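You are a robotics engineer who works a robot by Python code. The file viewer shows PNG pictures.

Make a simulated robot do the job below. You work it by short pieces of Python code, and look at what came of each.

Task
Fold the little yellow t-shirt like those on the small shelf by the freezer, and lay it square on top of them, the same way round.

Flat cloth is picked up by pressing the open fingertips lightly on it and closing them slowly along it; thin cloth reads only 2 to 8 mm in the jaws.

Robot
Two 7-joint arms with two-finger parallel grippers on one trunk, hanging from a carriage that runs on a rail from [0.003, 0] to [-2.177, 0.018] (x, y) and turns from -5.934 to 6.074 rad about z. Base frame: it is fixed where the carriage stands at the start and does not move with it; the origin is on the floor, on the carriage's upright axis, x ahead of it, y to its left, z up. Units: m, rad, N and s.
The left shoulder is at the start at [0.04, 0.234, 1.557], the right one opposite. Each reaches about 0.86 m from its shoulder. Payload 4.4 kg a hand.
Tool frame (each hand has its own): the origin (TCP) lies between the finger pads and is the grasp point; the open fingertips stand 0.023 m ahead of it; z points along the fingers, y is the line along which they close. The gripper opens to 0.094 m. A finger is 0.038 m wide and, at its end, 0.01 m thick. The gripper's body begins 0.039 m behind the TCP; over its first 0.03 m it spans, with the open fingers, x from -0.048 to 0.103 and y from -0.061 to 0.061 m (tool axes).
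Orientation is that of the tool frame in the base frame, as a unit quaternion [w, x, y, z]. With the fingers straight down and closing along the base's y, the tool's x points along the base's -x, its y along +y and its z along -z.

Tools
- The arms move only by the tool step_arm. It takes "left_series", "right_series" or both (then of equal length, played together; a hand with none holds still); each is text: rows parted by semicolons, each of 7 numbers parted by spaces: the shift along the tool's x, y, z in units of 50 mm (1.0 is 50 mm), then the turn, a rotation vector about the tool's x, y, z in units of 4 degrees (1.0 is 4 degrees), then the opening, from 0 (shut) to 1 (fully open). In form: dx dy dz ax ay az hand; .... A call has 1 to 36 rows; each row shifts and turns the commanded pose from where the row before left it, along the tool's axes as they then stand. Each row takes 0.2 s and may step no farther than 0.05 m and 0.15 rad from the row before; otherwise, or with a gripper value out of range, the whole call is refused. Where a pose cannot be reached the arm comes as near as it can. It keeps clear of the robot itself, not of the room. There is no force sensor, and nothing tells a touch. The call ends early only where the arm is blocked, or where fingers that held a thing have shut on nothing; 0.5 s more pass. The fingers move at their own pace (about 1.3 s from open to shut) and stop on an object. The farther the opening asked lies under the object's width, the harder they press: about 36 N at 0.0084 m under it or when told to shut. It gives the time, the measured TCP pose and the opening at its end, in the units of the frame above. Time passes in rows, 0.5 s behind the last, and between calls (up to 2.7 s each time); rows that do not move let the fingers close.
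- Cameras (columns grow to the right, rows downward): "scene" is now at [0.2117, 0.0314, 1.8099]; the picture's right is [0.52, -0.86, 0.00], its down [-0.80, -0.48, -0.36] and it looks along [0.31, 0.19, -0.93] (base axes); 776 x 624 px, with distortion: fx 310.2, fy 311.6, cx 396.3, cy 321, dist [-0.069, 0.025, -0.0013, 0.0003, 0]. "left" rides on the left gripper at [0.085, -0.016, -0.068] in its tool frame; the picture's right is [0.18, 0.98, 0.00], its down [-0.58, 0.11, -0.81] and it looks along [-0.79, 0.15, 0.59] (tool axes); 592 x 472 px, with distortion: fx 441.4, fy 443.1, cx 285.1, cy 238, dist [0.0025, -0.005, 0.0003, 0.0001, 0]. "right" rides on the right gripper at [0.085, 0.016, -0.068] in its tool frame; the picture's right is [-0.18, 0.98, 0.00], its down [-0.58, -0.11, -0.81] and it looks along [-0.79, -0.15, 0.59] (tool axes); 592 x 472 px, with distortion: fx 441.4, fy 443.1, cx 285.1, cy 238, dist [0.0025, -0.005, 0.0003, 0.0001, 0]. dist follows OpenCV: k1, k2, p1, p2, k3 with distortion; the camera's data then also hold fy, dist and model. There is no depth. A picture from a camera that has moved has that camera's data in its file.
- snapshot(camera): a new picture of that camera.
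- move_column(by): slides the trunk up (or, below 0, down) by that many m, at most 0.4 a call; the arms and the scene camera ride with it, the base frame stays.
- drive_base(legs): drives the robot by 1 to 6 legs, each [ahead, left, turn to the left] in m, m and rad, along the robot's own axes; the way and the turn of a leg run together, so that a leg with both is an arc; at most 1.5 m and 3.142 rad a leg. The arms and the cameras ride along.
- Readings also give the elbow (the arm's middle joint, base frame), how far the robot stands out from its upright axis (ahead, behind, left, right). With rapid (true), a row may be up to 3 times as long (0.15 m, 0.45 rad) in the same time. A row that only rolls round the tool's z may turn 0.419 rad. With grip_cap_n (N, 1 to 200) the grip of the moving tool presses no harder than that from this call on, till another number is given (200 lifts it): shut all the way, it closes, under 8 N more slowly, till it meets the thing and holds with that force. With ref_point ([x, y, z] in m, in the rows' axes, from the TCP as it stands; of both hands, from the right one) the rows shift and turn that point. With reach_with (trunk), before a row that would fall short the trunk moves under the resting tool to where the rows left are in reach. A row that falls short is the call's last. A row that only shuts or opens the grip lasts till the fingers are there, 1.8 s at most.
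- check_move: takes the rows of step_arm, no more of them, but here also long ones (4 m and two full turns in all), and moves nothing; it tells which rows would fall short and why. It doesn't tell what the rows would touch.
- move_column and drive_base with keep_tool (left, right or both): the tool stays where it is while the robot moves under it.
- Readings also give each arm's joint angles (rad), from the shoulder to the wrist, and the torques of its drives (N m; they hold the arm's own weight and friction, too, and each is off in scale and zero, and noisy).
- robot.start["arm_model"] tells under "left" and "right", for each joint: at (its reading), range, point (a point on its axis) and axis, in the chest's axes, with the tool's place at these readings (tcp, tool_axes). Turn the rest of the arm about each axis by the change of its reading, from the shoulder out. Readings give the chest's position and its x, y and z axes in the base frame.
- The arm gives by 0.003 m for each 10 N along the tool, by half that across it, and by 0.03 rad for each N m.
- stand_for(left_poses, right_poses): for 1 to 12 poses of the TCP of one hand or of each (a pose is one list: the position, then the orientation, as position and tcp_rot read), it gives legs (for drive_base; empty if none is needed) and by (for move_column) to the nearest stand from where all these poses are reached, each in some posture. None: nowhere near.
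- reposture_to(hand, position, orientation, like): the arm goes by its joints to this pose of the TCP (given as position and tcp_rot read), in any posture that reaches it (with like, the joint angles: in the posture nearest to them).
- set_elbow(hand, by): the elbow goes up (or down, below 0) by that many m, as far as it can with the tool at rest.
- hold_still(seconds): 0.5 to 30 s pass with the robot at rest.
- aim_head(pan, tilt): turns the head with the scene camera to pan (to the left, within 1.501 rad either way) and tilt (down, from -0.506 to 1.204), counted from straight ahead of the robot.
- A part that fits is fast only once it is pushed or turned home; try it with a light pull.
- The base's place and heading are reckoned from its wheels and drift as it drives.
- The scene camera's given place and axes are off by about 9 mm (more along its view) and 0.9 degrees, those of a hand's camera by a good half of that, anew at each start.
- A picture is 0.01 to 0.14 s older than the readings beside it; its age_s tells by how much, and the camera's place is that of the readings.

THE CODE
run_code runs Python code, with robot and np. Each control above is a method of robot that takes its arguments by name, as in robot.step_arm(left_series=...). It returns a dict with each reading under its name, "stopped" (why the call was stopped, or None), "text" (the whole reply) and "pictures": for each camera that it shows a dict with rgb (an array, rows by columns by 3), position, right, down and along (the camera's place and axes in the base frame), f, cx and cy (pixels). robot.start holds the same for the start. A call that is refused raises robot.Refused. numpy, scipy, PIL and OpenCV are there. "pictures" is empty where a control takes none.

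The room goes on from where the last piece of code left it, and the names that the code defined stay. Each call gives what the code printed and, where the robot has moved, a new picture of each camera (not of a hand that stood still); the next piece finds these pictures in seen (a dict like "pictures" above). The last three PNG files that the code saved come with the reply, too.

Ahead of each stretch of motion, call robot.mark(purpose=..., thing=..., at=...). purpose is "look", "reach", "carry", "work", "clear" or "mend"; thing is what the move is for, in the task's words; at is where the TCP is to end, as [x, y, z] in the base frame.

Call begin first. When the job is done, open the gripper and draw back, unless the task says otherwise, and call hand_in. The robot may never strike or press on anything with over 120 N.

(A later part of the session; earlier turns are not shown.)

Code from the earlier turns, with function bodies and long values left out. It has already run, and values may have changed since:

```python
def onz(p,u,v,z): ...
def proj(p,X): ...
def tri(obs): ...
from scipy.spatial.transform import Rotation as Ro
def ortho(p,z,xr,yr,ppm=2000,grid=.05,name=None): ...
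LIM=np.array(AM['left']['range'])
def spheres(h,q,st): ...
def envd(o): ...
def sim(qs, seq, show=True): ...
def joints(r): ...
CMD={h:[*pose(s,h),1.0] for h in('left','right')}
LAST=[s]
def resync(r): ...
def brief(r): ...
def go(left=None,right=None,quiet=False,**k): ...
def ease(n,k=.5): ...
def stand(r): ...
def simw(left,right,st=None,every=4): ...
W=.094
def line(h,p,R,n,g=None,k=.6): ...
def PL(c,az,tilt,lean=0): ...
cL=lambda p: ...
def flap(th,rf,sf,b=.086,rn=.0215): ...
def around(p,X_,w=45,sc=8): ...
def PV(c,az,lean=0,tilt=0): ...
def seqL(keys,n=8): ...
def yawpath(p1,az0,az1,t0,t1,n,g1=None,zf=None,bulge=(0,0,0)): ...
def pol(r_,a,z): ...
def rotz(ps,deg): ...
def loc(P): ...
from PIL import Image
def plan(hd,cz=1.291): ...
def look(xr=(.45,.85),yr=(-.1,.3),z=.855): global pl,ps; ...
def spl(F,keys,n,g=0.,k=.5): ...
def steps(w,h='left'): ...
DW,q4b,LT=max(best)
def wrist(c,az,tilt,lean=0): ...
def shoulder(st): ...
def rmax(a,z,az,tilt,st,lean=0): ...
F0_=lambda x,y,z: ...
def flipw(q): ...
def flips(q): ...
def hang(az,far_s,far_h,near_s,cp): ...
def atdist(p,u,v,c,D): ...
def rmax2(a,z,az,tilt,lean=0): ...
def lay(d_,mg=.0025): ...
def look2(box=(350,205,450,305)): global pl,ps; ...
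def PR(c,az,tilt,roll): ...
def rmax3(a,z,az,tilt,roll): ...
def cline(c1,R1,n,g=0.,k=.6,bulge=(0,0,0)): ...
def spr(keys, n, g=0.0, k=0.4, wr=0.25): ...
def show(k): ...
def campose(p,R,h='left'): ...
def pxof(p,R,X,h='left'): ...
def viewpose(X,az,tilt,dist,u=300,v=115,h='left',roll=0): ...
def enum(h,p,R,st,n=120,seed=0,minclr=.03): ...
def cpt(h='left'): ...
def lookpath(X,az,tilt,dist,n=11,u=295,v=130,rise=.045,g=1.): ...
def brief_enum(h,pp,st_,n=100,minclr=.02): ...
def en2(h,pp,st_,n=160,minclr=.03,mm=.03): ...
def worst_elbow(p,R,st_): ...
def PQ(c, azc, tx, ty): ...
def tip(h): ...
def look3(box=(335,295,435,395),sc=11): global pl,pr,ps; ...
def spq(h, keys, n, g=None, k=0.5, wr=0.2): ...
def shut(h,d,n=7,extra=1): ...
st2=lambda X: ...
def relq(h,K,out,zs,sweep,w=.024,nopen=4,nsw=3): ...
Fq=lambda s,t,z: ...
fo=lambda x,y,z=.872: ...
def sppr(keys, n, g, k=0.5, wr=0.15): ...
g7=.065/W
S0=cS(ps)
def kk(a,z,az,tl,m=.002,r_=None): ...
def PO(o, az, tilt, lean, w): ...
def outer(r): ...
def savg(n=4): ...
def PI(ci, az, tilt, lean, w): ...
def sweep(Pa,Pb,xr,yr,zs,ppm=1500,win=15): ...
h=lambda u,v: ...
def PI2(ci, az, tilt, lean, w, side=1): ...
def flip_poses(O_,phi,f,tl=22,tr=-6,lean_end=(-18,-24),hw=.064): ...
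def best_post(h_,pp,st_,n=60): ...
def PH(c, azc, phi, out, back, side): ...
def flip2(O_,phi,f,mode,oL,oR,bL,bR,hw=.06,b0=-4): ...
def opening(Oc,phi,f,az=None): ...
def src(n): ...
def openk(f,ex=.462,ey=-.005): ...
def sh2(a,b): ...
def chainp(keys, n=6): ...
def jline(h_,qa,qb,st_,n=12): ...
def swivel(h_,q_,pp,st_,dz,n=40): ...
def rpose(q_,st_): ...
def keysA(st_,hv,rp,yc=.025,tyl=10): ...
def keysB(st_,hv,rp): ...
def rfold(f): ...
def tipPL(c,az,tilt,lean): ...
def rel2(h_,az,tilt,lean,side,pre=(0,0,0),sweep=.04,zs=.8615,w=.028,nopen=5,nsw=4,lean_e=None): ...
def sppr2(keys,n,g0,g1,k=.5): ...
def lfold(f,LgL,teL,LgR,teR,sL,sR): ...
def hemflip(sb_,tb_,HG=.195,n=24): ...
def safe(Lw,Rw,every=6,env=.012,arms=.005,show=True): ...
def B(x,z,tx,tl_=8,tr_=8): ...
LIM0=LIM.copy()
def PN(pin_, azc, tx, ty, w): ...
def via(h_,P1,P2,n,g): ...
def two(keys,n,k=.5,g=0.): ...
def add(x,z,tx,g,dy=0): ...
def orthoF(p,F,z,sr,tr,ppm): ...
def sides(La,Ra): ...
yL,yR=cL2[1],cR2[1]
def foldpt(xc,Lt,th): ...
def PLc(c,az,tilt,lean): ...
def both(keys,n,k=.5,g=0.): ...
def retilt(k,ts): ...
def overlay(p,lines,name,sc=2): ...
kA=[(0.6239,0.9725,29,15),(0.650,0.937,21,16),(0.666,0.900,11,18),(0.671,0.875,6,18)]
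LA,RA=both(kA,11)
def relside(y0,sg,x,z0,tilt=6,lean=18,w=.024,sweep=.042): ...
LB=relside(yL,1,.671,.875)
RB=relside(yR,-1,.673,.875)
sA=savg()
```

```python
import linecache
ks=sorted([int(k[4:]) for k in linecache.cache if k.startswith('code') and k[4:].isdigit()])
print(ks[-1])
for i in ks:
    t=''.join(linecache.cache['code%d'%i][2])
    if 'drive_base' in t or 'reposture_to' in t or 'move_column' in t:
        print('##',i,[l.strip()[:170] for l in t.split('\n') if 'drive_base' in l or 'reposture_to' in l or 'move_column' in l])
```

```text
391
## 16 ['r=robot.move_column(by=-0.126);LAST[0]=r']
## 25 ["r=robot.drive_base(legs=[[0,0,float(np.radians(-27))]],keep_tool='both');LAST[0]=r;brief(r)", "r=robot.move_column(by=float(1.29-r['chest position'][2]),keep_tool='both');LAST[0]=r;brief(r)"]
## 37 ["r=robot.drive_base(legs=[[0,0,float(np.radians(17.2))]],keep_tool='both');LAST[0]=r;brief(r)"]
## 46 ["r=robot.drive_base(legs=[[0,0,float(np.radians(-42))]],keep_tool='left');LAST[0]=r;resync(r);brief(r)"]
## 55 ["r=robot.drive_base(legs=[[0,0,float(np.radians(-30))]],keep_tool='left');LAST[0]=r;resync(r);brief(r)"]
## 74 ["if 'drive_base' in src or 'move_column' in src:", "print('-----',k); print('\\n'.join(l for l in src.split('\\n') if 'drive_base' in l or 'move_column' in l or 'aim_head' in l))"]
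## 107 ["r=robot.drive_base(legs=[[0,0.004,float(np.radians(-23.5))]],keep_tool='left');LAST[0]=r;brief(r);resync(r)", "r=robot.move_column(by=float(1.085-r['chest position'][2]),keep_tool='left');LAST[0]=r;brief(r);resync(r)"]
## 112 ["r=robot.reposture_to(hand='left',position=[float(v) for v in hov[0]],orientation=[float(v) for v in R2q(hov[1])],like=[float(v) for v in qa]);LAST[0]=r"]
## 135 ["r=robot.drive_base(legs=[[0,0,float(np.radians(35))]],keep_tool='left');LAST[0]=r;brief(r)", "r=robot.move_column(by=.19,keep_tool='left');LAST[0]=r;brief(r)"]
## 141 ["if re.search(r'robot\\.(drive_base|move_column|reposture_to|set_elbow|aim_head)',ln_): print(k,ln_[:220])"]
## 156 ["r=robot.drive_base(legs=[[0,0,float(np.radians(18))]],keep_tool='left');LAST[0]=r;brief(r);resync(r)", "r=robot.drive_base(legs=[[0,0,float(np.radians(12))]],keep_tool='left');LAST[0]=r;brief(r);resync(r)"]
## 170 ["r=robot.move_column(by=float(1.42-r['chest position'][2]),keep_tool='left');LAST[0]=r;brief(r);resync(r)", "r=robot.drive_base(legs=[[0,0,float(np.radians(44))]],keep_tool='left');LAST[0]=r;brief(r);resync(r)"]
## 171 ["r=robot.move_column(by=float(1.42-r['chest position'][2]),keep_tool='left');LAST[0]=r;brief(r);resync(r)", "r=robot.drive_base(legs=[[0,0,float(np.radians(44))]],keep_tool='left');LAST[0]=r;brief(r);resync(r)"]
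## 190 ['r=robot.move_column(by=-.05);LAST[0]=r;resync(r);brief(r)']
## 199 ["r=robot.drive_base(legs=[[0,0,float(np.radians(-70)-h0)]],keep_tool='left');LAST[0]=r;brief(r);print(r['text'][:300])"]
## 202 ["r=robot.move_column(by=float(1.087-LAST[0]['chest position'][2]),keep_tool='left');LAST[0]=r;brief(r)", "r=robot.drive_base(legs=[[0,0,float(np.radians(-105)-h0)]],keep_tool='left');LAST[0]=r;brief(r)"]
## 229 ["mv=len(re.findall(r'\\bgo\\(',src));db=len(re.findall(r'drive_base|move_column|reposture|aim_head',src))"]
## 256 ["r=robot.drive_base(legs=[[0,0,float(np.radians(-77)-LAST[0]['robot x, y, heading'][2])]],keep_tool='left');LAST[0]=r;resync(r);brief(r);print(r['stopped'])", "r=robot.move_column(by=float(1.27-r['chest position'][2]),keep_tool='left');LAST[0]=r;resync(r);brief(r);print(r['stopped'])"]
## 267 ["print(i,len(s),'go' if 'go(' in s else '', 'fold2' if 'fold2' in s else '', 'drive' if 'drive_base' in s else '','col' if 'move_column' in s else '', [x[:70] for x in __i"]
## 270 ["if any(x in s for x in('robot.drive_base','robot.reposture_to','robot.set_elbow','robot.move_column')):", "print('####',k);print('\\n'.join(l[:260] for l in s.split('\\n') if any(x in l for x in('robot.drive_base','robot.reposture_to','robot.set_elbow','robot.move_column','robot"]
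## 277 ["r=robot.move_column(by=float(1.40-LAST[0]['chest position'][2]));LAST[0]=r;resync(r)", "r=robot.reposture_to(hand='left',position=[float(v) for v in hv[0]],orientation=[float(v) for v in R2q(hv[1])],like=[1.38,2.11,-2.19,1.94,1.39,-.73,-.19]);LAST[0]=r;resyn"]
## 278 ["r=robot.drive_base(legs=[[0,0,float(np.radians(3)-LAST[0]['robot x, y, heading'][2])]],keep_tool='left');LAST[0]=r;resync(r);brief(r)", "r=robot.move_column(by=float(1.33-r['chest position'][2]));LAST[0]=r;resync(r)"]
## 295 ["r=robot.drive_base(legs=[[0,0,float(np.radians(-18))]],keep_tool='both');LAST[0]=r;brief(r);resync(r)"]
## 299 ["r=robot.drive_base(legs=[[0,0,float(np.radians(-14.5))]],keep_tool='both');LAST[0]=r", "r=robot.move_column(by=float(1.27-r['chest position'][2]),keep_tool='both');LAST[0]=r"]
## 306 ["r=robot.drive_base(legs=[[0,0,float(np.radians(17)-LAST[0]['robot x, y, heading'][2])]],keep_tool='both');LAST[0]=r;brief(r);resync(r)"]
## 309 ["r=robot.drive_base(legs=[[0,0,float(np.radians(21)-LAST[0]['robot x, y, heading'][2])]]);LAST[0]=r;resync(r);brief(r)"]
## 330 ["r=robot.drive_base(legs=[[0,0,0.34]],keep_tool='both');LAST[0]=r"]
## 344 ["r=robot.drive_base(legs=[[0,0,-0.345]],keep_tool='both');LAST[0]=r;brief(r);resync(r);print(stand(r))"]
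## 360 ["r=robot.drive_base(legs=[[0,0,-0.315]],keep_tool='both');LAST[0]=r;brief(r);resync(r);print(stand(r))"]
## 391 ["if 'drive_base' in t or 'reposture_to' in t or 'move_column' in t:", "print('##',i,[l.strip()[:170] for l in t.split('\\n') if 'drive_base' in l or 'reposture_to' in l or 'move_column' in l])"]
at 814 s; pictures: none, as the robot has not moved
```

```python
LIM[:]=LIM0
r=LAST[0];st_=stand(r);print(st_)
Cp=np.array([.622,-.038,0]);HD=2.0
Rpark=(np.array([.4685,-.2709,st_[1]-.234]),Ro.from_matrix(np.array([[.94,.06,.35],[.06,-1,.03],[.35,0,-.94]])).as_matrix())
Rz=Ro.from_euler('z',st_[0]+10.7,degrees=True).as_matrix();Rpark=(Rz@Rpark[0],Rz@Rpark[1]);print(Rpark[0],CMD['right'][0])
for az0,tl0 in ((-15,15),(10,20)):
    print('=====',az0,tl0)
    hov=PL((.66,-.03,.94),az0,tl0)
    Lw=line('left',*hov,12,g=g7);Rw=line('right',*Rpark,12,g=.0426/W)
    q=simw(Lw,Rw,every=6)
    seq=[('%d'%h_,(h_,st_[1]),hov,None) for h_ in range(0,-72,-7)]+[('z%.2f'%z,(-70,z),hov,None) for z in np.linspace(st_[1],1.087,5)]+[('%d'%h_,(h_,1.087),hov,None) for h_ in range(-75,-106,-5)]
    q,o=sim(q,seq)
```

```text
00 0.000 arms 0.340 L wall 0.137 R table 0.183 elb [0.52 0.24 1.29] [ 0.04 -0.57  1.19] [ 1.7  0.7 -2.2  1.5  1.4 -0.9 -2. ] [ 1.3  0.8 -1.4  2.   1.1 -1.4 -2.2]
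-35     err 0.000 0.000 arms 0.345 L wall 0.133 R table 0.213 elb [0.54 0.24 1.29] [-0.03 -0.57  1.19] [ 1.7  0.9 -2.2  1.7  1.3 -0.9 -1.9] [ 1.3  0.8 -1.4  2.   1.1 -1.4 -2.2]
-42     err 0.000 0.000 arms 0.345 L wall 0.129 R table 0.235 elb [0.55 0.25 1.29] [-0.1  -0.57  1.19] [ 1.8  1.1 -2.3  1.8  1.3 -0.9 -1.8] [ 1.3  0.8 -1.4  2.   1.1 -1.4 -2.2]
-49     err 0.000 0.000 arms 0.345 L wall 0.122 R table 0.255 elb [0.56 0.25 1.29] [-0.16 -0.55  1.19] [ 1.8  1.3 -2.3  1.8  1.2 -1.  -1.8] [ 1.3  0.8 -1.4  2.   1.1 -1.4 -2.2]
-56     err 0.000 0.000 arms 0.345 L wall 0.112 R table 0.271 elb [0.55 0.26 1.27] [-0.23 -0.53  1.19] [ 1.9  1.5 -2.4  1.9  1.1 -1.  -1.9] [ 1.3  0.8 -1.4  2.   1.1 -1.4 -2.2]
-63     err 0.000 0.000 arms 0.345 L wall 0.101 R table 0.277 elb [0.54 0.27 1.23] [-0.29 -0.49  1.19] [ 2.   1.8 -2.3  2.   1.1 -1.1 -1.9] [ 1.3  0.8 -1.4  2.   1.1 -1.4 -2.2]
-70     err 0.000 0.000 arms 0.345 L wall 0.099 R table 0.269 elb [0.52 0.28 1.2 ] [-0.35 -0.46  1.19] [ 1.9  2.  -2.2  2.   1.  -1.2 -2. ] [ 1.3  0.8 -1.4  2.   1.1 -1.4 -2.2]
z1.27   err 0.000 0.000 arms 0.345 L wall 0.099 R table 0.269 elb [0.52 0.28 1.2 ] [-0.35 -0.46  1.19] [ 1.9  2.  -2.2  2.   1.  -1.2 -2. ] [ 1.3  0.8 -1.4  2.   1.1 -1.4 -2.2]
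z1.23   err 0.000 0.000 arms 0.345 L wall 0.092 R table 0.224 elb [0.52 0.28 1.16] [-0.35 -0.46  1.15] [ 1.9  2.  -2.1  2.1  1.1 -1.4 -2.1] [ 1.3  0.8 -1.4  2.   1.1 -1.4 -2.2]
z1.18   err 0.000 0.000 arms 0.345 L wall 0.091 R table 0.180 elb [0.51 0.28 1.11] [-0.35 -0.46  1.1 ] [ 1.9  2.  -2.   2.1  1.2 -1.5 -2.1] [ 1.3  0.8 -1.4  2.   1.1 -1.4 -2.2]
z1.13   err 0.000 0.000 arms 0.345 L pegs 0.079 R table 0.136 elb [0.52 0.28 1.07] [-0.35 -0.46  1.05] [ 2.   2.  -1.8  2.1  1.2 -1.6 -2.1] [ 1.3  0.8 -1.4  2.   1.1 -1.4 -2.2]
z1.09   err 0.000 0.000 arms 0.345 L pegs 0.037 R table 0.093 elb [0.52 0.27 1.03] [-0.35 -0.46  1.01] [ 2.   2.  -1.7  2.1  1.3 -1.7 -2.1] [ 1.3  0.8 -1.4  2.   1.1 -1.4 -2.2]
-75     err 0.000 0.000 arms 0.345 L pegs 0.027 R table 0.084 elb [0.51 0.26 1.01] [-0.39 -0.42  1.01] [ 2.   2.1 -1.6  2.1  1.3 -1.8 -2.2] [ 1.3  0.8 -1.4  2.   1.1 -1.4 -2.2]
-80     err 0.000 0.000 arms 0.345 L pegs 0.017 R table 0.078 elb [0.5  0.25 1.  ] [-0.42 -0.39  1.01] [ 2.   2.3 -1.6  2.1  1.3 -1.8 -2.2] [ 1.3  0.8 -1.4  2.   1.1 -1.4 -2.2]
-85     err 0.000 0.000 arms 0.345 L pegs 0.008 R table 0.068 elb [0.49 0.24 0.99] [-0.46 -0.35  1.01] [ 2.   2.4 -1.5  2.1  1.3 -1.8 -2.3] [ 1.3  0.8 -1.4  2.   1.1 -1.4 -2.2]
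-90     err 0.000 0.000 arms 0.345 L pegs 0.001 R table 0.060 elb [0.47 0.23 0.98] [-0.49 -0.31  1.01] [ 2.   2.5 -1.4  2.1  1.3 -1.8 -2.4] [ 1.3  0.8 -1.4  2.   1.1 -1.4 -2.2]
-95     err 0.029 0.000 arms 0.345 L lid -0.005 R table 0.046 elb [0.48 0.15 0.9 ] [-0.51 -0.26  1.01] [ 2.3  2.5 -1.3  2.1  1.1 -2.  -2.5] [ 1.3  0.8 -1.4  2.   1.1 -1.4 -2.2]
-100    err 0.098 0.000 arms 0.345 L pegs 0.036 R table 0.045 elb [0.5  0.15 0.97] [-0.53 -0.22  1.01] [ 2.   2.5 -1.3  1.9  1.2 -2.  -2.5] [ 1.3  0.8 -1.4  2.   1.1 -1.4 -2.2]
-105    err 0.104 0.000 arms 0.345 L table 0.061 R table 0.045 elb [0.51 0.1  0.98] [-0.55 -0.17  1.01] [ 2.   2.5 -1.3  1.7  1.1 -2.  -2.6] [ 1.3  0.8 -1.4  2.   1.1 -1.4 -2.2]
===== 10 20
0       err 0.000 0.000 arms 0.150 L wall 0.061 R lid 0.145 elb [0.39 0.31 1.22] [ 0.37 -0.39  1.16] [ 1.5  0.2 -1.8  1.   1.8 -1.  -2.5] [ 1.2  0.6 -1.3  1.3  1.4 -1.2 -2.5]
6       err 0.000 0.000 arms 0.085 L wall 0.134 R lid 0.188 elb [0.4  0.24 1.24] [ 0.35 -0.45  1.18] [ 1.5  0.  -2.   1.   1.6 -1.  -2.1] [ 1.2  0.7 -1.4  1.7  1.2 -1.3 -2.3]
11      err 0.000 0.000 arms 0.029 L wall 0.139 R table 0.178 elb [0.39 0.17 1.24] [ 0.34 -0.47  1.19] [ 1.5 -0.2 -2.1  0.8  1.5 -1.  -1.9] [ 1.3  0.8 -1.4  2.   1.1 -1.4 -2.2]
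worst [0.0002 0.0002] [0.0293 0.0606 0.1452]
0       err 0.000 0.000 arms 0.066 L wall 0.141 R table 0.171 elb [0.41 0.18 1.25] [ 0.31 -0.49  1.19] [ 1.5 -0.1 -2.1  0.9  1.5 -1.  -1.9] [ 1.3  0.8 -1.4  2.   1.1 -1.4 -2.2]
-7      err 0.000 0.000 arms 0.134 L wall 0.147 R table 0.155 elb [0.44 0.2  1.26] [ 0.25 -0.52  1.19] [ 1.6  0.1 -2.1  1.1  1.5 -1.  -1.7] [ 1.3  0.8 -1.4  2.   1.1 -1.4 -2.2]
-14     err 0.000 0.000 arms 0.196 L lid 0.148 R table 0.144 elb [0.47 0.21 1.28] [ 0.18 -0.55  1.19] [ 1.6  0.3 -2.2  1.3  1.4 -1.  -1.6] [ 1.3  0.8 -1.4  2.   1.1 -1.4 -2.2]
-21     err 0.000 0.000 arms 0.259 L lid 0.148 R table 0.155 elb [0.5  0.21 1.29] [ 0.11 -0.56  1.19] [ 1.7  0.5 -2.2  1.4  1.4 -1.  -1.5] [ 1.3  0.8 -1.4  2.   1.1 -1.4 -2.2]
-28     err 0.000 0.000 arms 0.322 L lid 0.148 R table 0.183 elb [0.52 0.21 1.3 ] [ 0.04 -0.57  1.19] [ 1.7  0.6 -2.3  1.6  1.3 -1.  -1.4] [ 1.3  0.8 -1.4  2.   1.1 -1.4 -2.2]
-35     err 0.000 0.000 arms 0.345 L lid 0.148 R table 0.213 elb [0.54 0.22 1.31] [-0.03 -0.57  1.19] [ 1.8  0.8 -2.4  1.7  1.3 -1.  -1.3] [ 1.3  0.8 -1.4  2.   1.1 -1.4 -2.2]
-42     err 0.000 0.000 arms 0.345 L lid 0.148 R table 0.235 elb [0.55 0.22 1.31] [-0.1  -0.57  1.19] [ 1.9  1.  -2.4  1.8  1.2 -1.  -1.3] [ 1.3  0.8 -1.4  2.   1.1 -1.4 -2.2]
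-49     err 0.000 0.000 arms 0.345 L lid 0.147 R table 0.255 elb [0.56 0.23 1.3 ] [-0.16 -0.55  1.19] [ 1.9  1.2 -2.5  1.9  1.1 -1.  -1.3] [ 1.3  0.8 -1.4  2.   1.1 -1.4 -2.2]
-56     err 0.000 0.000 arms 0.345 L wall 0.132 R table 0.271 elb [0.56 0.24 1.28] [-0.23 -0.53  1.19] [ 2.   1.4 -2.5  1.9  1.  -1.1 -1.3] [ 1.3  0.8 -1.4  2.   1.1 -1.4 -2.2]
-63     err 0.000 0.000 arms 0.345 L wall 0.111 R table 0.277 elb [0.55 0.26 1.22] [-0.29 -0.49  1.19] [ 2.1  1.7 -2.5  2.   1.  -1.3 -1.4] [ 1.3  0.8 -1.4  2.   1.1 -1.4 -2.2]
-70     err 0.000 0.000 arms 0.345 L wall 0.106 R table 0.269 elb [0.52 0.27 1.18] [-0.35 -0.46  1.19] [ 2.1  2.  -2.3  2.1  0.9 -1.4 -1.6] [ 1.3  0.8 -1.4  2.   1.1 -1.4 -2.2]
z1.27   err 0.000 0.000 arms 0.345 L wall 0.106 R table 0.269 elb [0.52 0.27 1.18] [-0.35 -0.46  1.19] [ 2.1  2.  -2.3  2.1  0.9 -1.4 -1.6] [ 1.3  0.8 -1.4  2.   1.1 -1.4 -2.2]
z1.23   err 0.000 0.000 arms 0.345 L wall 0.102 R table 0.224 elb [0.52 0.27 1.14] [-0.35 -0.46  1.15] [ 2.1  2.  -2.2  2.1  0.9 -1.5 -1.6] [ 1.3  0.8 -1.4  2.   1.1 -1.4 -2.2]
z1.18   err 0.000 0.000 arms 0.345 L wall 0.102 R table 0.180 elb [0.52 0.27 1.09] [-0.35 -0.46  1.1 ] [ 2.1  2.  -2.1  2.1  1.  -1.7 -1.6] [ 1.3  0.8 -1.4  2.   1.1 -1.4 -2.2]
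z1.13   err 0.000 0.000 arms 0.345 L pegs 0.068 R table 0.136 elb [0.52 0.27 1.05] [-0.35 -0.46  1.05] [ 2.1  2.  -1.9  2.2  1.1 -1.8 -1.7] [ 1.3  0.8 -1.4  2.   1.1 -1.4 -2.2]
z1.09   err 0.000 0.000 arms 0.345 L pegs 0.031 R table 0.093 elb [0.53 0.26 1.01] [-0.35 -0.46  1.01] [ 2.1  2.  -1.8  2.1  1.2 -1.9 -1.7] [ 1.3  0.8 -1.4  2.   1.1 -1.4 -2.2]
-75     err 0.000 0.000 arms 0.345 L pegs 0.018 R table 0.084 elb [0.52 0.25 0.99] [-0.39 -0.42  1.01] [ 2.1  2.1 -1.7  2.2  1.1 -1.9 -1.8] [ 1.3  0.8 -1.4  2.   1.1 -1.4 -2.2]
-80     err 0.000 0.000 arms 0.345 L pegs 0.006 R table 0.078 elb [0.51 0.24 0.97] [-0.42 -0.39  1.01] [ 2.1  2.3 -1.6  2.2  1.1 -2.  -1.8] [ 1.3  0.8 -1.4  2.   1.1 -1.4 -2.2]
-85     err 0.000 0.000 arms 0.345 L pegs -0.002 R table 0.068 elb [0.5  0.23 0.97] [-0.46 -0.35  1.01] [ 2.1  2.4 -1.6  2.2  1.1 -2.  -1.9] [ 1.3  0.8 -1.4  2.   1.1 -1.4 -2.2]
-90     err 0.000 0.000 arms 0.345 L pegs -0.005 R table 0.060 elb [0.48 0.22 0.96] [-0.49 -0.31  1.01] [ 2.   2.5 -1.5  2.2  1.1 -2.  -1.9] [ 1.3  0.8 -1.4  2.   1.1 -1.4 -2.2]
-95     err 0.032 0.000 arms 0.345 L lid -0.001 R table 0.046 elb [0.48 0.15 0.91] [-0.51 -0.26  1.01] [ 2.3  2.5 -1.4  2.1  0.9 -2.  -2.1] [ 1.3  0.8 -1.4  2.   1.1 -1.4 -2.2]
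-100    err 0.092 0.000 arms 0.345 L pegs 0.043 R table 0.045 elb [0.5  0.15 1.  ] [-0.53 -0.22  1.01] [ 1.9  2.5 -1.3  2.   1.1 -2.  -2. ] [ 1.3  0.8 -1.4  2.   1.1 -1.4 -2.2]
-105    err 0.120 0.000 arms 0.345 L pegs 0.063 R table 0.045 elb [0.51 0.11 0.99] [-0.55 -0.17  1.01] [ 1.9  2.5 -1.3  1.8  1.  -2.  -2.1] [ 1.3  0.8 -1.4  2.   1.1 -1.4 -2.2]
at 814 s; pictures: none, as the robot has not moved
```

```python
print(LT,DW);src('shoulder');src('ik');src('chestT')
def short(qs,seq):
    q,o=sim(qs,seq,show=False);return q,o
def runseq(qs,seq,every=1):
    qs=dict(qs)
    for i,(lab,st,pl_,pr_) in enumerate(seq):
        qs,o=sim(qs,[(lab,st,pl_,pr_)],show=False)
        if i%every==0 or i==len(seq)-1 or o[0,0]>.003:
            a=spheres('left',qs['left'],st);d=envd(a);k=min(d,key=d.get)
            print('%-6s e%.3f %s %.3f Renv %.3f'%(lab,o[0,0],k,d[k],o[0,4]),a[5,:3].round(2),qs['left'].round(2))
    return qs
hov=PL((.66,-.03,.94),-15,15)
Lw=line('left',*hov,12,g=g7);Rw=line('right',*Rpark,12,g=.0426/W)
q0,_=sim(joints(r),[('',st_,a[:2],b[:2]) for a,b in zip(Lw,Rw)],show=False)
for hh,zc in((-50,1.27),(-62,1.2)):
    print('=====',hh,zc)
    q=runseq(q0,[('%d'%h_,(h_,st_[1]),hov,None) for h_ in np.linspace(0,hh,10)]+[('z%.2f'%z,(hh,z),hov,None) for z in np.linspace(st_[1],zc,3)],every=4)
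    A=sppr([(.66,-.03,.94,-15,15,0),(.635,-.036,.91,-60,10,0),(.622,-.038,.88,-86,8,0),(.622,-.038,.854,-86,8,0)],12,g7)
    B=sppr([(.622,-.038,.854,-86,8,0),(.70,-.04,.854,-42,18,0),(.80,-.06,.854,-5,32,0),(.94,-.09,.854,2,50,0)],20,g7)
    q=runseq(q,[('A%d'%i,(hh,zc),a[:2],None) for i,a in enumerate(A)]+[('B%d'%i,(hh,zc),a[:2],None) for i,a in enumerate(B)],every=4)
```

```text
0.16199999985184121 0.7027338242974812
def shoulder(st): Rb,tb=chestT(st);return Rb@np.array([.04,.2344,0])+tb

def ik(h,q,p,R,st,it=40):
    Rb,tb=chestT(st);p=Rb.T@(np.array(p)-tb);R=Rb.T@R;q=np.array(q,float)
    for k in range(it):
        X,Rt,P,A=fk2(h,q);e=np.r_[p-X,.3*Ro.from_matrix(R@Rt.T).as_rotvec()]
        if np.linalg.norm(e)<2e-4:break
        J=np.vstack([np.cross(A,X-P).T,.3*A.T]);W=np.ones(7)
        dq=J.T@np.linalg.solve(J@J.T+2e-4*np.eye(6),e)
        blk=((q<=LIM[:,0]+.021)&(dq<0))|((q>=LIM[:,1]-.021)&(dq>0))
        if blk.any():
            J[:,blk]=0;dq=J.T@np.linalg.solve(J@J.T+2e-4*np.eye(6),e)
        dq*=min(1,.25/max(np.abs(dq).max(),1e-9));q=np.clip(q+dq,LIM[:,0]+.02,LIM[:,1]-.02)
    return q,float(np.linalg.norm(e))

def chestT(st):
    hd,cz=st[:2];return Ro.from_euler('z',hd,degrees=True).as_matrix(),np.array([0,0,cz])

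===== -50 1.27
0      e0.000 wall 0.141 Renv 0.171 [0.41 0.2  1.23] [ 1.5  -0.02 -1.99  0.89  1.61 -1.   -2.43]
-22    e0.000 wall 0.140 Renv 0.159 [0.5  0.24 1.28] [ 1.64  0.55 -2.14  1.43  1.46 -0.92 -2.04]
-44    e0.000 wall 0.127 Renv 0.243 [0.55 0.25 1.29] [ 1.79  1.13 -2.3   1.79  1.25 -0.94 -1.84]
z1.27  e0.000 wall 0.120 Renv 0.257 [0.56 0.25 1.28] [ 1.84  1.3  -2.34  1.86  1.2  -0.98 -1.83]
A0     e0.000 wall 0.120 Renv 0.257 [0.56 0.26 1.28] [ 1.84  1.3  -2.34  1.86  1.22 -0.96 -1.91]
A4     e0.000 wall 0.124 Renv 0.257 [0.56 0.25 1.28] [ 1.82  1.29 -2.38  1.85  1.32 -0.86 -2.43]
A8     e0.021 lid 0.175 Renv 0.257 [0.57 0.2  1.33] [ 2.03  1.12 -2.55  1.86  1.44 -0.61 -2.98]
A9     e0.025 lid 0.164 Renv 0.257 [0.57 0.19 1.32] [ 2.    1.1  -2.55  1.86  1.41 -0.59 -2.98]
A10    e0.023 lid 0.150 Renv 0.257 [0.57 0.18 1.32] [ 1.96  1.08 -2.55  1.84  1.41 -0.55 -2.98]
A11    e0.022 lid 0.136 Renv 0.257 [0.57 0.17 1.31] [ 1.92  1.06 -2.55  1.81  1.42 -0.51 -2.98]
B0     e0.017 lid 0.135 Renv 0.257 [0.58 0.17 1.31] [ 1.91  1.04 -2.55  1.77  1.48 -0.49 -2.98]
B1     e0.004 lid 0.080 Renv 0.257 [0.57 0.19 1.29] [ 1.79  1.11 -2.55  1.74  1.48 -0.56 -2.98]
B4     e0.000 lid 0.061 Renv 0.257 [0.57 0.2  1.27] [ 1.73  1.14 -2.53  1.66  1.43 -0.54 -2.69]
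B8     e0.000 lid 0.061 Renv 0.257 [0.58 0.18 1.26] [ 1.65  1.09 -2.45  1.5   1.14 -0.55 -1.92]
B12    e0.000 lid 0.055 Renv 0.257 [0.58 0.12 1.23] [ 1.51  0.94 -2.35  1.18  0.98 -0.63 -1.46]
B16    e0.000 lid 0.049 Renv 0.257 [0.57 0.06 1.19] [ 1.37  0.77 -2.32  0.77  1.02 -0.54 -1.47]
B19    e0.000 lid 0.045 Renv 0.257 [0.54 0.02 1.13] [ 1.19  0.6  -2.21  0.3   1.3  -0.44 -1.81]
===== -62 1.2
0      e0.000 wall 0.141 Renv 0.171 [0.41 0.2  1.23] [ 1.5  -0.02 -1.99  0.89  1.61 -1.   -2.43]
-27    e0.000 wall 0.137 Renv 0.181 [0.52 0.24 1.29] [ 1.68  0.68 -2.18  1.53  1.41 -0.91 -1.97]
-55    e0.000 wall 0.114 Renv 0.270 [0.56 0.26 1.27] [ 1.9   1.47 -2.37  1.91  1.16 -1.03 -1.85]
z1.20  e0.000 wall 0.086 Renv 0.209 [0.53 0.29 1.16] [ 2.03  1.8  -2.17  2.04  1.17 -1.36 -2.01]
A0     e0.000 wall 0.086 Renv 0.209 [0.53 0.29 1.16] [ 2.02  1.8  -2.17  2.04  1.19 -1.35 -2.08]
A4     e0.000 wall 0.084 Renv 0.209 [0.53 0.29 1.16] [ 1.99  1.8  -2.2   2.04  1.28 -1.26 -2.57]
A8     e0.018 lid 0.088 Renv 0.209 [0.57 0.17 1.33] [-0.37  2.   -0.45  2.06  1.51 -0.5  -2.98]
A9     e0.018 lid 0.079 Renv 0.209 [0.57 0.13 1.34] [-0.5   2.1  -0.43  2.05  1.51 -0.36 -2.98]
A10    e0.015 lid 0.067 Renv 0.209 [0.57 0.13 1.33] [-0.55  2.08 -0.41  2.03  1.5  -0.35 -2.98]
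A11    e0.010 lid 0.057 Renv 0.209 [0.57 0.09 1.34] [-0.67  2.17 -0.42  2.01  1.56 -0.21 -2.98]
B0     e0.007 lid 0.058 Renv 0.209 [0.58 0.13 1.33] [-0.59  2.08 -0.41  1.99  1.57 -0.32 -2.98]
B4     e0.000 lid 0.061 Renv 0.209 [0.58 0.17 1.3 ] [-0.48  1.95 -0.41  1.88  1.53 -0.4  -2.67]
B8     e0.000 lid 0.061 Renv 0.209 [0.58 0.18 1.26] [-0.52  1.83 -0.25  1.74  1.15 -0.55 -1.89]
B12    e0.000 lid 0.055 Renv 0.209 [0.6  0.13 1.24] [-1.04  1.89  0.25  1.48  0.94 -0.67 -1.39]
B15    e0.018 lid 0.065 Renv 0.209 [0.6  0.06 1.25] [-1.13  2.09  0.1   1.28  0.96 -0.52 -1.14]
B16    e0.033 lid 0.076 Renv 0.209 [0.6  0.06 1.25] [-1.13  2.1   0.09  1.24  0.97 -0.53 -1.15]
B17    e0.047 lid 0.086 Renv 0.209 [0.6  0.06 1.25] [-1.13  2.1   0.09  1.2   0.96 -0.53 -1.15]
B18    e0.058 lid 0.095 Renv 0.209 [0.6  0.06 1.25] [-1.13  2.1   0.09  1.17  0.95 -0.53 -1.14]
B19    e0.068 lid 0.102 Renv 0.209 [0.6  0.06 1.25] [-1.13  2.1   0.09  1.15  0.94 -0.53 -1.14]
at 814 s; pictures: none, as the robot has not moved
```

```python
stF=(-105,1.087)
qq=np.array([0.34,2.24,-2.34,1.64,-2.44,-0.75,0.89]);print(spheres('left',qq,stF)[[0,5,12,-1],:3].round(3))
def showenum(pp,st,n=150):
    s=enum('left',*pp,st,n=n,minclr=.02)
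    seenk=set()
    for m,q_,e_,k,d in s:
        key=(round(q_[0]*2),round(q_[2]*2),np.sign(q_[5]))
        if key in seenk or m<.05: continue
        seenk.add(key);print('  ',m,q_,e_,k,d)
for nm,pp in (('launch',PL((.963,-.10,.856),2,50)),('pile',PL((.965,-.44,.85),-20,70))):
    print(nm);showenum(pp,stF)
```

```text
[[ 0.216 -0.099  1.087]
 [ 0.537 -0.09   1.282]
 [ 0.709  0.035  1.035]
 [ 0.725 -0.008  0.883]]
launch
   0.37 [0.64, 2.03, -2.19, 1.13, -2.35, 0.1, 2.32] [0.58, -0.09, 1.19] table 0.125
   0.37 [0.56, 2.01, -2.2, 1.13, 0.32, -0.07, -0.27] [0.58, -0.11, 1.19] table 0.125
   0.45 [0.09, 1.89, -2.12, 1.13, -1.11, -0.21, 1.51] [0.57, -0.17, 1.18] table 0.125
   0.41 [0.89, 2.12, -2.16, 1.13, -2.02, 0.24, 1.74] [0.58, -0.05, 1.18] table 0.125
   0.15 [2.82, 1.31, 1.19, 1.13, -1.12, -0.35, 1.74] [0.57, -0.21, 1.15] table 0.125
   0.65 [-0.39, 1.82, -1.92, 1.13, -1.12, -0.36, 1.77] [0.57, -0.21, 1.15] table 0.125
   0.2 [2.76, 1.32, 1.22, 1.13, 2.02, 0.36, -1.38] [0.57, -0.21, 1.15] table 0.125
   0.35 [1.19, 2.22, -2.07, 1.13, 1.09, -0.44, -1.7] [0.57, 0.01, 1.15] table 0.125
   0.32 [1.26, 2.24, -2.04, 1.13, 1.06, -0.49, -1.76] [0.57, 0.02, 1.14] table 0.125
   0.67 [2.29, 1.34, 1.48, 1.13, 2.07, 0.48, -1.23] [0.57, -0.23, 1.13] table 0.125
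   0.23 [-0.92, 1.8, -1.62, 1.13, 2.08, 0.49, -1.21] [0.56, -0.24, 1.12] table 0.125
   0.77 [2.19, 1.34, 1.54, 1.13, 2.09, 0.5, -1.2] [0.56, -0.24, 1.12] table 0.125
   0.92 [2.05, 1.34, 1.62, 1.13, -1.03, -0.53, 1.98] [0.56, -0.24, 1.11] table 0.125
   0.77 [1.73, 1.33, 1.8, 1.13, -0.98, -0.6, 2.06] [0.56, -0.25, 1.09] table 0.125
   0.67 [1.56, 1.32, 1.89, 1.13, 2.19, 0.64, -1.03] [0.56, -0.26, 1.08] table 0.121
   0.25 [1.54, 2.32, -1.9, 1.13, -2.22, 0.68, 1.15] [0.56, 0.05, 1.08] table 0.124
   0.5 [1.19, 1.28, 2.06, 1.13, 2.28, 0.74, -0.92] [0.55, -0.26, 1.04] table 0.103
   0.5 [1.17, 1.28, 2.07, 1.13, -0.86, -0.74, 2.23] [0.55, -0.26, 1.04] table 0.102
   0.19 [1.86, 2.38, -1.73, 1.13, 0.72, -0.87, -2.24] [0.55, 0.06, 1.01] table 0.085
   0.08 [-1.07, 0.75, 1.53, 1.13, -2.57, 0.98, 0.73] [0.54, 0.04, 0.97] table 0.057
   0.06 [-1.1, 0.75, 1.52, 1.13, 0.59, -0.97, -2.4] [0.54, 0.04, 0.97] table 0.06
   0.18 [2.03, 2.39, -1.63, 1.13, -2.54, 0.96, 0.76] [0.54, 0.05, 0.97] table 0.062
   0.37 [0.6, 1.14, 2.2, 1.13, -0.64, -0.93, 2.5] [0.54, -0.25, 0.97] table 0.058
   0.25 [0.38, 1.08, 2.18, 1.13, 2.61, 1.01, -0.51] [0.54, -0.23, 0.94] table 0.039
   0.13 [2.28, 2.39, -1.48, 1.13, -2.73, 1.06, 0.54] [0.54, 0.01, 0.93] table 0.033
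   0.1 [0.16, 1.0, 2.14, 1.13, 2.76, 1.07, -0.34] [0.53, -0.2, 0.91] table 0.021
   0.22 [0.18, 1.01, 2.15, 1.13, -0.4, -1.07, 2.78] [0.53, -0.2, 0.91] table 0.023
pile
   0.4 [-0.76, 1.72, -0.56, 0.75, 0.37, -0.33, -0.57] [0.56, -0.24, 1.1] table 0.125
   0.06 [1.89, 1.26, 2.51, 0.75, 0.18, -0.27, 0.2] [0.54, -0.29, 1.09] table 0.125
   0.64 [-0.52, 1.67, -0.66, 0.75, 0.38, -0.35, -0.73] [0.57, -0.23, 1.09] table 0.125
   0.72 [-0.23, 1.65, -0.84, 0.75, 0.39, -0.37, -0.84] [0.57, -0.22, 1.09] table 0.125
   0.13 [2.69, 1.48, 2.44, 0.75, 0.39, -0.36, -0.76] [0.57, -0.22, 1.09] table 0.125
   0.11 [0.26, 1.63, -1.24, 0.75, -2.75, 0.39, 2.19] [0.58, -0.21, 1.08] table 0.123
   0.11 [0.51, 1.62, -1.45, 0.75, -2.76, 0.39, 2.16] [0.58, -0.21, 1.08] table 0.122
   0.72 [0.79, 1.62, -1.68, 0.75, 0.38, -0.4, -1.03] [0.58, -0.2, 1.08] table 0.121
   0.72 [0.64, 1.62, -1.55, 0.75, 0.39, -0.39, -1.0] [0.58, -0.2, 1.08] table 0.121
   0.1 [1.33, 1.63, -2.13, 0.75, -2.77, 0.41, 2.03] [0.58, -0.2, 1.07] table 0.118
   0.23 [1.6, 1.65, -2.34, 0.75, 0.37, -0.42, -1.18] [0.58, -0.19, 1.07] table 0.116
   0.09 [1.58, 1.65, -2.32, 0.75, -2.77, 0.42, 1.97] [0.58, -0.19, 1.07] table 0.116
   0.51 [1.24, 1.63, -2.06, 0.75, 0.38, -0.41, -1.1] [0.58, -0.2, 1.07] table 0.119
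   0.34 [1.46, 1.64, -2.23, 0.75, 0.37, -0.42, -1.14] [0.58, -0.19, 1.07] table 0.117
   0.09 [1.83, 1.67, -2.48, 0.75, 0.36, -0.44, -1.26] [0.58, -0.18, 1.06] table 0.113
   0.29 [1.51, 1.1, 2.27, 0.75, -0.16, -0.26, 1.14] [0.51, -0.33, 1.06] table 0.109
   0.05 [1.91, 1.68, -2.52, 0.75, -2.79, 0.44, 1.84] [0.58, -0.18, 1.05] table 0.112
   0.33 [1.46, 1.08, 2.23, 0.75, -0.21, -0.27, 1.28] [0.51, -0.33, 1.05] table 0.104
   0.07 [-1.09, 1.43, 0.57, 0.75, 0.34, -0.45, -1.38] [0.58, -0.18, 1.05] table 0.109
   0.05 [1.28, 1.02, 2.09, 0.75, 2.82, 0.3, -1.45] [0.5, -0.34, 1.02] table 0.087
   0.08 [1.2, 1.0, 2.03, 0.75, 2.78, 0.32, -1.27] [0.49, -0.34, 1.01] table 0.078
   0.58 [1.15, 0.99, 1.98, 0.75, -0.37, -0.33, 1.97] [0.49, -0.34, 1.0] table 0.073
   0.6 [-0.55, 1.25, 0.64, 0.75, 0.2, -0.52, -1.89] [0.57, -0.16, 0.99] table 0.076
   0.72 [-0.35, 1.16, 0.77, 0.75, 0.12, -0.54, -2.14] [0.56, -0.17, 0.96] table 0.057
   0.16 [2.76, 1.96, -2.4, 0.75, 0.13, -0.54, -2.09] [0.56, -0.17, 0.96] table 0.06
   0.46 [0.82, 0.93, 1.71, 0.75, -0.37, -0.42, 2.54] [0.49, -0.32, 0.95] table 0.036
   0.1 [0.85, 0.93, 1.73, 0.75, 2.76, 0.41, -0.64] [0.49, -0.32, 0.95] table 0.039
   0.68 [-0.21, 1.11, 0.86, 0.75, 0.05, -0.55, -2.32] [0.55, -0.18, 0.94] table 0.044
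   0.07 [0.7, 0.93, 1.61, 0.75, 2.8, 0.45, -0.41] [0.49, -0.31, 0.93] table 0.025
   0.23 [0.67, 0.93, 1.58, 0.75, -0.34, -0.45, 2.77] [0.49, -0.3, 0.93] table 0.023
at 814 s; pictures: none, as the robot has not moved
```

```python
hov=PL((.655,-.035,.93),-20,14)
Lw=line('left',*hov,12,g=g7);Rw=line('right',*Rpark,12,g=.0426/W)
q0,_=sim(joints(r),[('',st_,a[:2],b[:2]) for a,b in zip(Lw,Rw)],show=False)
for hh,zc,a0 in ((-60,1.2,-56),):
    print('=====',hh,zc)
    q=runseq(q0,[('%d'%h_,(h_,st_[1]),hov,None) for h_ in np.linspace(0,hh,14)]+[('z%.2f'%z,(hh,z),hov,None) for z in np.linspace(st_[1],zc,4)],every=4)
    A=sppr([(.655,-.035,.93,-20,14,0),(.632,-.037,.905,a0+10,12,0),(.622,-.038,.88,a0,12,0),(.622,-.038,.8555,a0,12,0)],10,g7)
    B=sppr([(.622,-.038,.8555,a0,12,0),(.70,-.035,.8555,a0+42,20,0),(.80,-.05,.8555,a0+74,31,0),(.95,-.09,.8555,a0+88,46,0)],26,g7)
    q=runseq(q,[('A%d'%i,(hh,zc),a[:2],None) for i,a in enumerate(A)]+[('B%d'%i,(hh,zc),a[:2],None) for i,a in enumerate(B)],every=3)
    up=PL((.93,-.11,.93),15,52)
    q=runseq(q,[('up',(hh,zc),up,None)]+[('%d'%h_,(h_,zc),up,None) for h_ in np.linspace(hh,-105,10)]+[('z%.2f'%z,(-105,z),up,None) for z in np.linspace(zc,1.087,4)],every=2)
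```

```text
===== -60 1.2
0      e0.000 lid 0.137 Renv 0.171 [0.41 0.19 1.22] [ 1.48 -0.03 -1.98  0.88  1.62 -1.   -2.53]
-18    e0.000 lid 0.137 Renv 0.148 [0.49 0.23 1.26] [ 1.6   0.45 -2.1   1.35  1.5  -0.92 -2.19]
-36    e0.000 wall 0.135 Renv 0.219 [0.54 0.24 1.28] [ 1.7   0.92 -2.23  1.67  1.33 -0.9  -1.97]
-55    e0.000 wall 0.120 Renv 0.270 [0.56 0.26 1.27] [ 1.84  1.46 -2.33  1.91  1.17 -0.99 -1.92]
z1.22  e0.000 wall 0.096 Renv 0.233 [0.54 0.28 1.2 ] [ 1.94  1.69 -2.23  2.    1.18 -1.2  -2.02]
z1.20  e0.000 wall 0.091 Renv 0.210 [0.54 0.28 1.17] [ 1.97  1.71 -2.18  2.02  1.21 -1.28 -2.05]
A0     e0.000 wall 0.090 Renv 0.210 [0.54 0.29 1.17] [ 1.97  1.71 -2.18  2.03  1.22 -1.27 -2.1 ]
A3     e0.000 wall 0.087 Renv 0.210 [0.54 0.29 1.17] [ 1.95  1.72 -2.2   2.04  1.25 -1.21 -2.34]
A6     e0.000 wall 0.090 Renv 0.210 [0.54 0.29 1.17] [ 1.9   1.7  -2.26  2.05  1.25 -1.08 -2.62]
A9     e0.000 lid 0.062 Renv 0.210 [0.55 0.27 1.18] [ 1.86  1.66 -2.33  2.02  1.21 -0.98 -2.6 ]
B2     e0.000 lid 0.063 Renv 0.210 [0.55 0.27 1.18] [ 1.87  1.66 -2.34  1.98  1.17 -0.97 -2.41]
B5     e0.000 lid 0.063 Renv 0.210 [0.55 0.27 1.18] [ 1.88  1.63 -2.34  1.92  1.12 -0.97 -2.16]
B8     e0.000 lid 0.063 Renv 0.210 [0.56 0.25 1.18] [ 1.88  1.59 -2.36  1.84  1.05 -0.98 -1.85]
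B11    e0.000 lid 0.062 Renv 0.210 [0.58 0.21 1.2 ] [ 1.85  1.47 -2.38  1.69  1.01 -1.01 -1.5 ]
B14    e0.000 lid 0.059 Renv 0.210 [0.59 0.16 1.2 ] [ 1.78  1.31 -2.38  1.48  1.04 -1.03 -1.29]
B17    e0.000 lid 0.056 Renv 0.210 [0.6 0.1 1.2] [ 1.69  1.17 -2.38  1.23  1.11 -1.01 -1.25]
B20    e0.000 lid 0.053 Renv 0.210 [0.6  0.05 1.18] [ 1.58  1.03 -2.36  0.96  1.21 -0.98 -1.29]
B23    e0.000 lid 0.051 Renv 0.210 [0.59 0.01 1.15] [ 1.45  0.9  -2.32  0.65  1.32 -0.95 -1.41]
B25    e0.000 lid 0.050 Renv 0.210 [ 0.57 -0.02  1.12] [ 1.35  0.8  -2.26  0.4   1.41 -0.92 -1.55]
up     e0.000 lid 0.119 Renv 0.210 [0.6  0.06 1.22] [ 1.77  1.03 -2.48  1.06  0.97 -0.92 -1.32]
-65    e0.000 lid 0.119 Renv 0.207 [0.6  0.06 1.22] [ 1.85  1.18 -2.52  1.14  0.9  -0.95 -1.3 ]
-75    e0.000 lid 0.119 Renv 0.194 [0.61 0.08 1.19] [ 2.07  1.55 -2.53  1.25  0.71 -1.05 -1.4 ]
-85    e0.000 lid 0.119 Renv 0.178 [0.59 0.09 1.12] [ 2.18  1.95 -2.26  1.31  0.48 -1.17 -1.67]
-95    e0.000 lid 0.119 Renv 0.159 [0.56 0.08 1.1 ] [ 2.07  2.2  -2.    1.31  0.42 -1.15 -1.8 ]
-105   e0.000 lid 0.119 Renv 0.158 [0.54 0.05 1.09] [ 1.96  2.4  -1.84  1.26  0.44 -1.08 -1.87]
z1.16  e0.000 lid 0.119 Renv 0.120 [0.55 0.06 1.07] [ 1.9   2.39 -1.76  1.3   0.49 -1.14 -1.91]
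z1.09  e0.000 table 0.097 Renv 0.045 [0.55 0.06 1.03] [ 1.79  2.38 -1.58  1.35  0.58 -1.24 -1.99]
at 814 s; pictures: none, as the robot has not moved
```

```python
Rp=(Rpark[0]+np.array([-.01,-.012,.045]),Rpark[1])
hov=PL((.655,-.03,.93),-20,14)
Lw=line('left',*hov,12,g=g7);Rw=line('right',*Rp,9,g=.0426/W);Rw=Rw+[Rw[-1]]*3
print(Rp[0])
ok=safe(Lw,Rw,every=4,arms=.02)
q0,_=sim(joints(r),[('',st_,a[:2],b[:2]) for a,b in zip(Lw,Rw)],show=False)
print(spheres('right',q0['right'],(-105,1.087))[[5,12,-1],:3].round(2),envd(spheres('right',q0['right'],(-105,1.087))))
if ok:
    robot.mark(purpose='reach',thing='little yellow t-shirt',at=[round(float(v),3) for v in PL((.622,-.028,.8555),-56,12)[0]])
    go(Lw,Rw)
```

```text
[ 0.5106 -0.1597  1.0821]
0       err 0.000 0.000 arms 0.151 L wall 0.061 R lid 0.150 elb [0.39 0.31 1.22] [ 0.37 -0.4   1.16] [ 1.5  0.2 -1.8  1.   1.8 -1.  -2.5] [ 1.2  0.6 -1.3  1.3  1.4 -1.2 -2.5]
4       err 0.000 0.000 arms 0.132 L wall 0.103 R lid 0.211 elb [0.4  0.27 1.22] [ 0.35 -0.45  1.19] [ 1.5  0.1 -1.9  0.9  1.7 -1.  -2.5] [ 1.3  0.8 -1.4  1.8  1.3 -1.3 -2.3]
8       err 0.000 0.000 arms 0.101 L lid 0.138 R table 0.206 elb [0.4  0.21 1.22] [ 0.33 -0.48  1.21] [ 1.5 -0.  -1.9  0.8  1.7 -1.  -2.6] [ 1.3  0.9 -1.4  2.1  1.1 -1.4 -2.2]
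11      err 0.000 0.000 arms 0.076 L lid 0.137 R table 0.206 elb [0.39 0.18 1.22] [ 0.33 -0.48  1.21] [ 1.5 -0.1 -2.   0.8  1.6 -1.  -2.6] [ 1.3  0.9 -1.4  2.1  1.1 -1.4 -2.2]
worst [0.0002 0.    ] [0.0764 0.0613 0.1495]
check: every row is in reach
OK
[[-0.56 -0.16  1.03]
 [-0.3  -0.36  1.04]
 [-0.31 -0.43  0.9 ]] {'wall': np.float64(0.3529957307840421), 'poster': np.float64(0.24931638707561027), 'pegs': np.float64(0.3863751238588398), 'table': np.float64(0.06738805146383803), 'lid': np.float64(0.6097724799372946)}
t 816.8 stopped None base [0.0009, 0.004, 0.061] chest [-0.0, -0.0002, 1.2719]
left [ 0.664  -0.0346  0.955 ] dev mm [ 0.3 -1.4 -1. ] deg 0.35 w 0.065 elb [0.395, 0.183, 1.218] 
   q [1.457, -0.12, -1.974, 0.768, 1.649, -1.005, -2.609] tau [34.19, -0.54, 8.16, -2.13, -0.14, 0.34, 0.0]
right [ 0.5103 -0.1596  1.081 ] dev mm [-0.3  0.1 -1.1] deg 0.25 w 0.0428 elb [0.331, -0.478, 1.213] 
   q [1.328, 0.853, -1.389, 2.086, 1.141, -1.438, -2.171] tau [18.96, 3.2, 7.12, 0.88, -0.71, 0.04, 0.19]
at 817 s; pictures: scene, right, left
```

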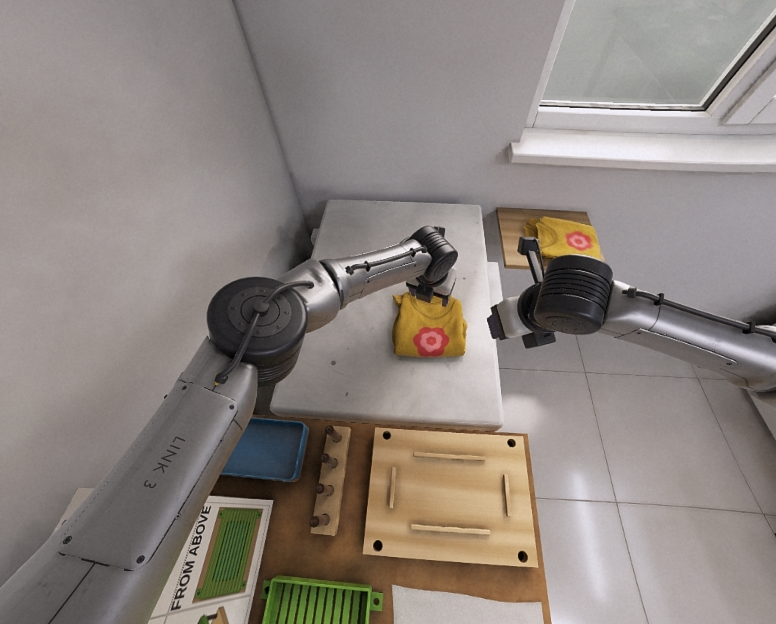

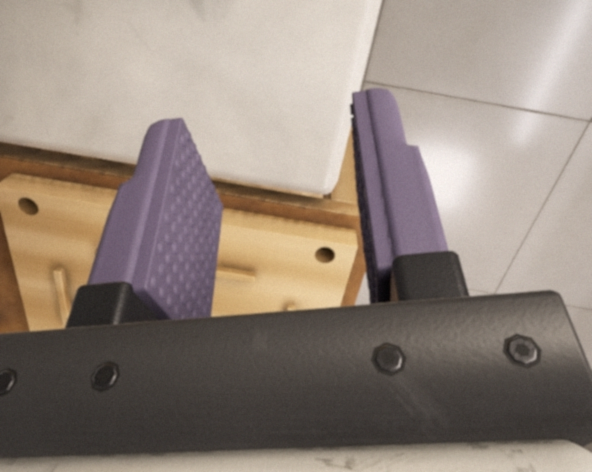

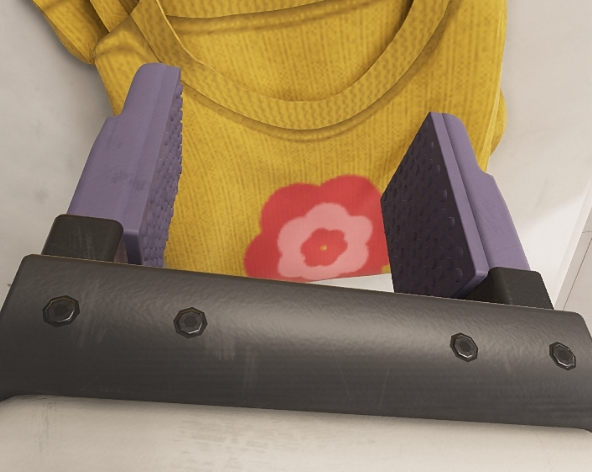

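```python
Lk=cL(seen['left']);Sk=savg()
fl=proj(sA,[0.577,-0.043,0.875])[0];print(fl,tri([(Lk,323,247),(sA,*fl)]))
cb=proj(sA,[0.6385,-0.048,0.875])[0];print(tri([(Lk,300,138),(sA,*cb)]))
r=LAST[0];h0=r['robot x, y, heading'][2]
r=robot.drive_base(legs=[[0,0,float(np.radians(-60)-h0)]],keep_tool='left');LAST[0]=r;resync(r);brief(r);print(r['stopped'])
```

```text
[430.92   340.4024] (array([ 0.5772, -0.0425,  0.8746]), [0.00047617756510771674, 0.0004761775651077429])
(array([ 0.6401, -0.0434,  0.8729]), [0.004793021506413969, 0.004793021506413988])
t 826.0 stopped None base [0.0012, -0.0034, -1.046] chest [-0.0001, -0.0001, 1.2716]
left [ 0.6636 -0.0319  0.9553] dev mm [0. 0. 0.] deg 0.00 w 0.065 elb [0.549, 0.268, 1.251] 
   q [1.813, 1.641, -2.276, 1.951, 1.126, -1.038, -1.969] tau [8.48, -2.95, 11.41, 1.1, -0.14, 0.26, -0.08]
right [ 0.0872 -0.5276  1.081 ] dev mm [0. 0. 0.] deg 0.00 w 0.0428 elb [-0.278, -0.51, 1.212] 
   q [1.328, 0.853, -1.389, 2.086, 1.141, -1.438, -2.171] tau [19.48, 3.32, 6.93, 0.7, -0.77, 0.07, 0.24]
None
at 826 s; pictures: scene, right
```

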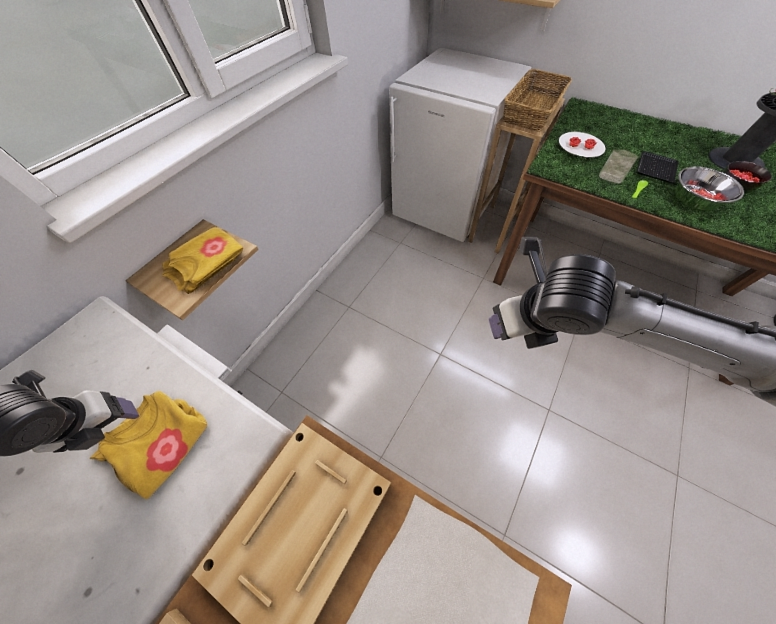

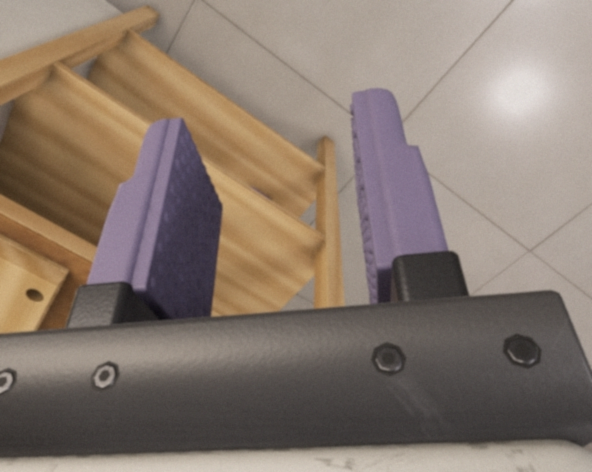

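```python
r=robot.move_column(by=float(1.20-LAST[0]['chest position'][2]),keep_tool='left');LAST[0]=r;resync(r);brief(r);print(r['stopped'])
S1=savg()
a=ortho(S1,0.872,(0.50,0.80),(-0.19,0.11),2500,0.02);b=ortho(S1,0.831,(0.84,1.14),(-0.61,-0.31),2500,0.02)
Image.fromarray(np.hstack([a,b])).save('a.png')
Lk=cL(robot.snapshot(camera='left')['pictures']['left']);print(onz(Lk,323,247,.8746))
Image.fromarray(Lk['rgb']).save('l.png')
```

```text
t 827.8 stopped None base [0.0012, -0.0034, -1.046] chest [-0.0, -0.0, 1.2005]
left [ 0.6639 -0.0315  0.9556] dev mm [0. 0. 0.] deg 0.00 w 0.065 elb [0.535, 0.29, 1.176] 
   q [1.895, 1.723, -2.117, 2.025, 1.211, -1.265, -2.061] tau [7.17, -4.89, 11.83, 1.38, -0.22, 0.29, 0.01]
right [ 0.0875 -0.5272  1.0097] dev mm [0. 0. 0.] deg 0.00 w 0.0428 elb [-0.278, -0.511, 1.141] 
   q [1.328, 0.853, -1.391, 2.086, 1.141, -1.438, -2.169] tau [18.78, 3.34, 6.89, 0.73, -0.86, 0.16, 0.22]
None
Traceback (most recent call last):
  File "code402", line 4, in <module>
    Image.fromarray(np.hstack([a,b])).save('a.png')
                    ~~~~~~~~~^^^^^^^
ValueError: all the input array dimensions except for the concatenation axis must match exactly, but along dimension 0, the array at index 0 has size 751 and the array at index 1 has size 750
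at 828 s; pictures: scene, right
```

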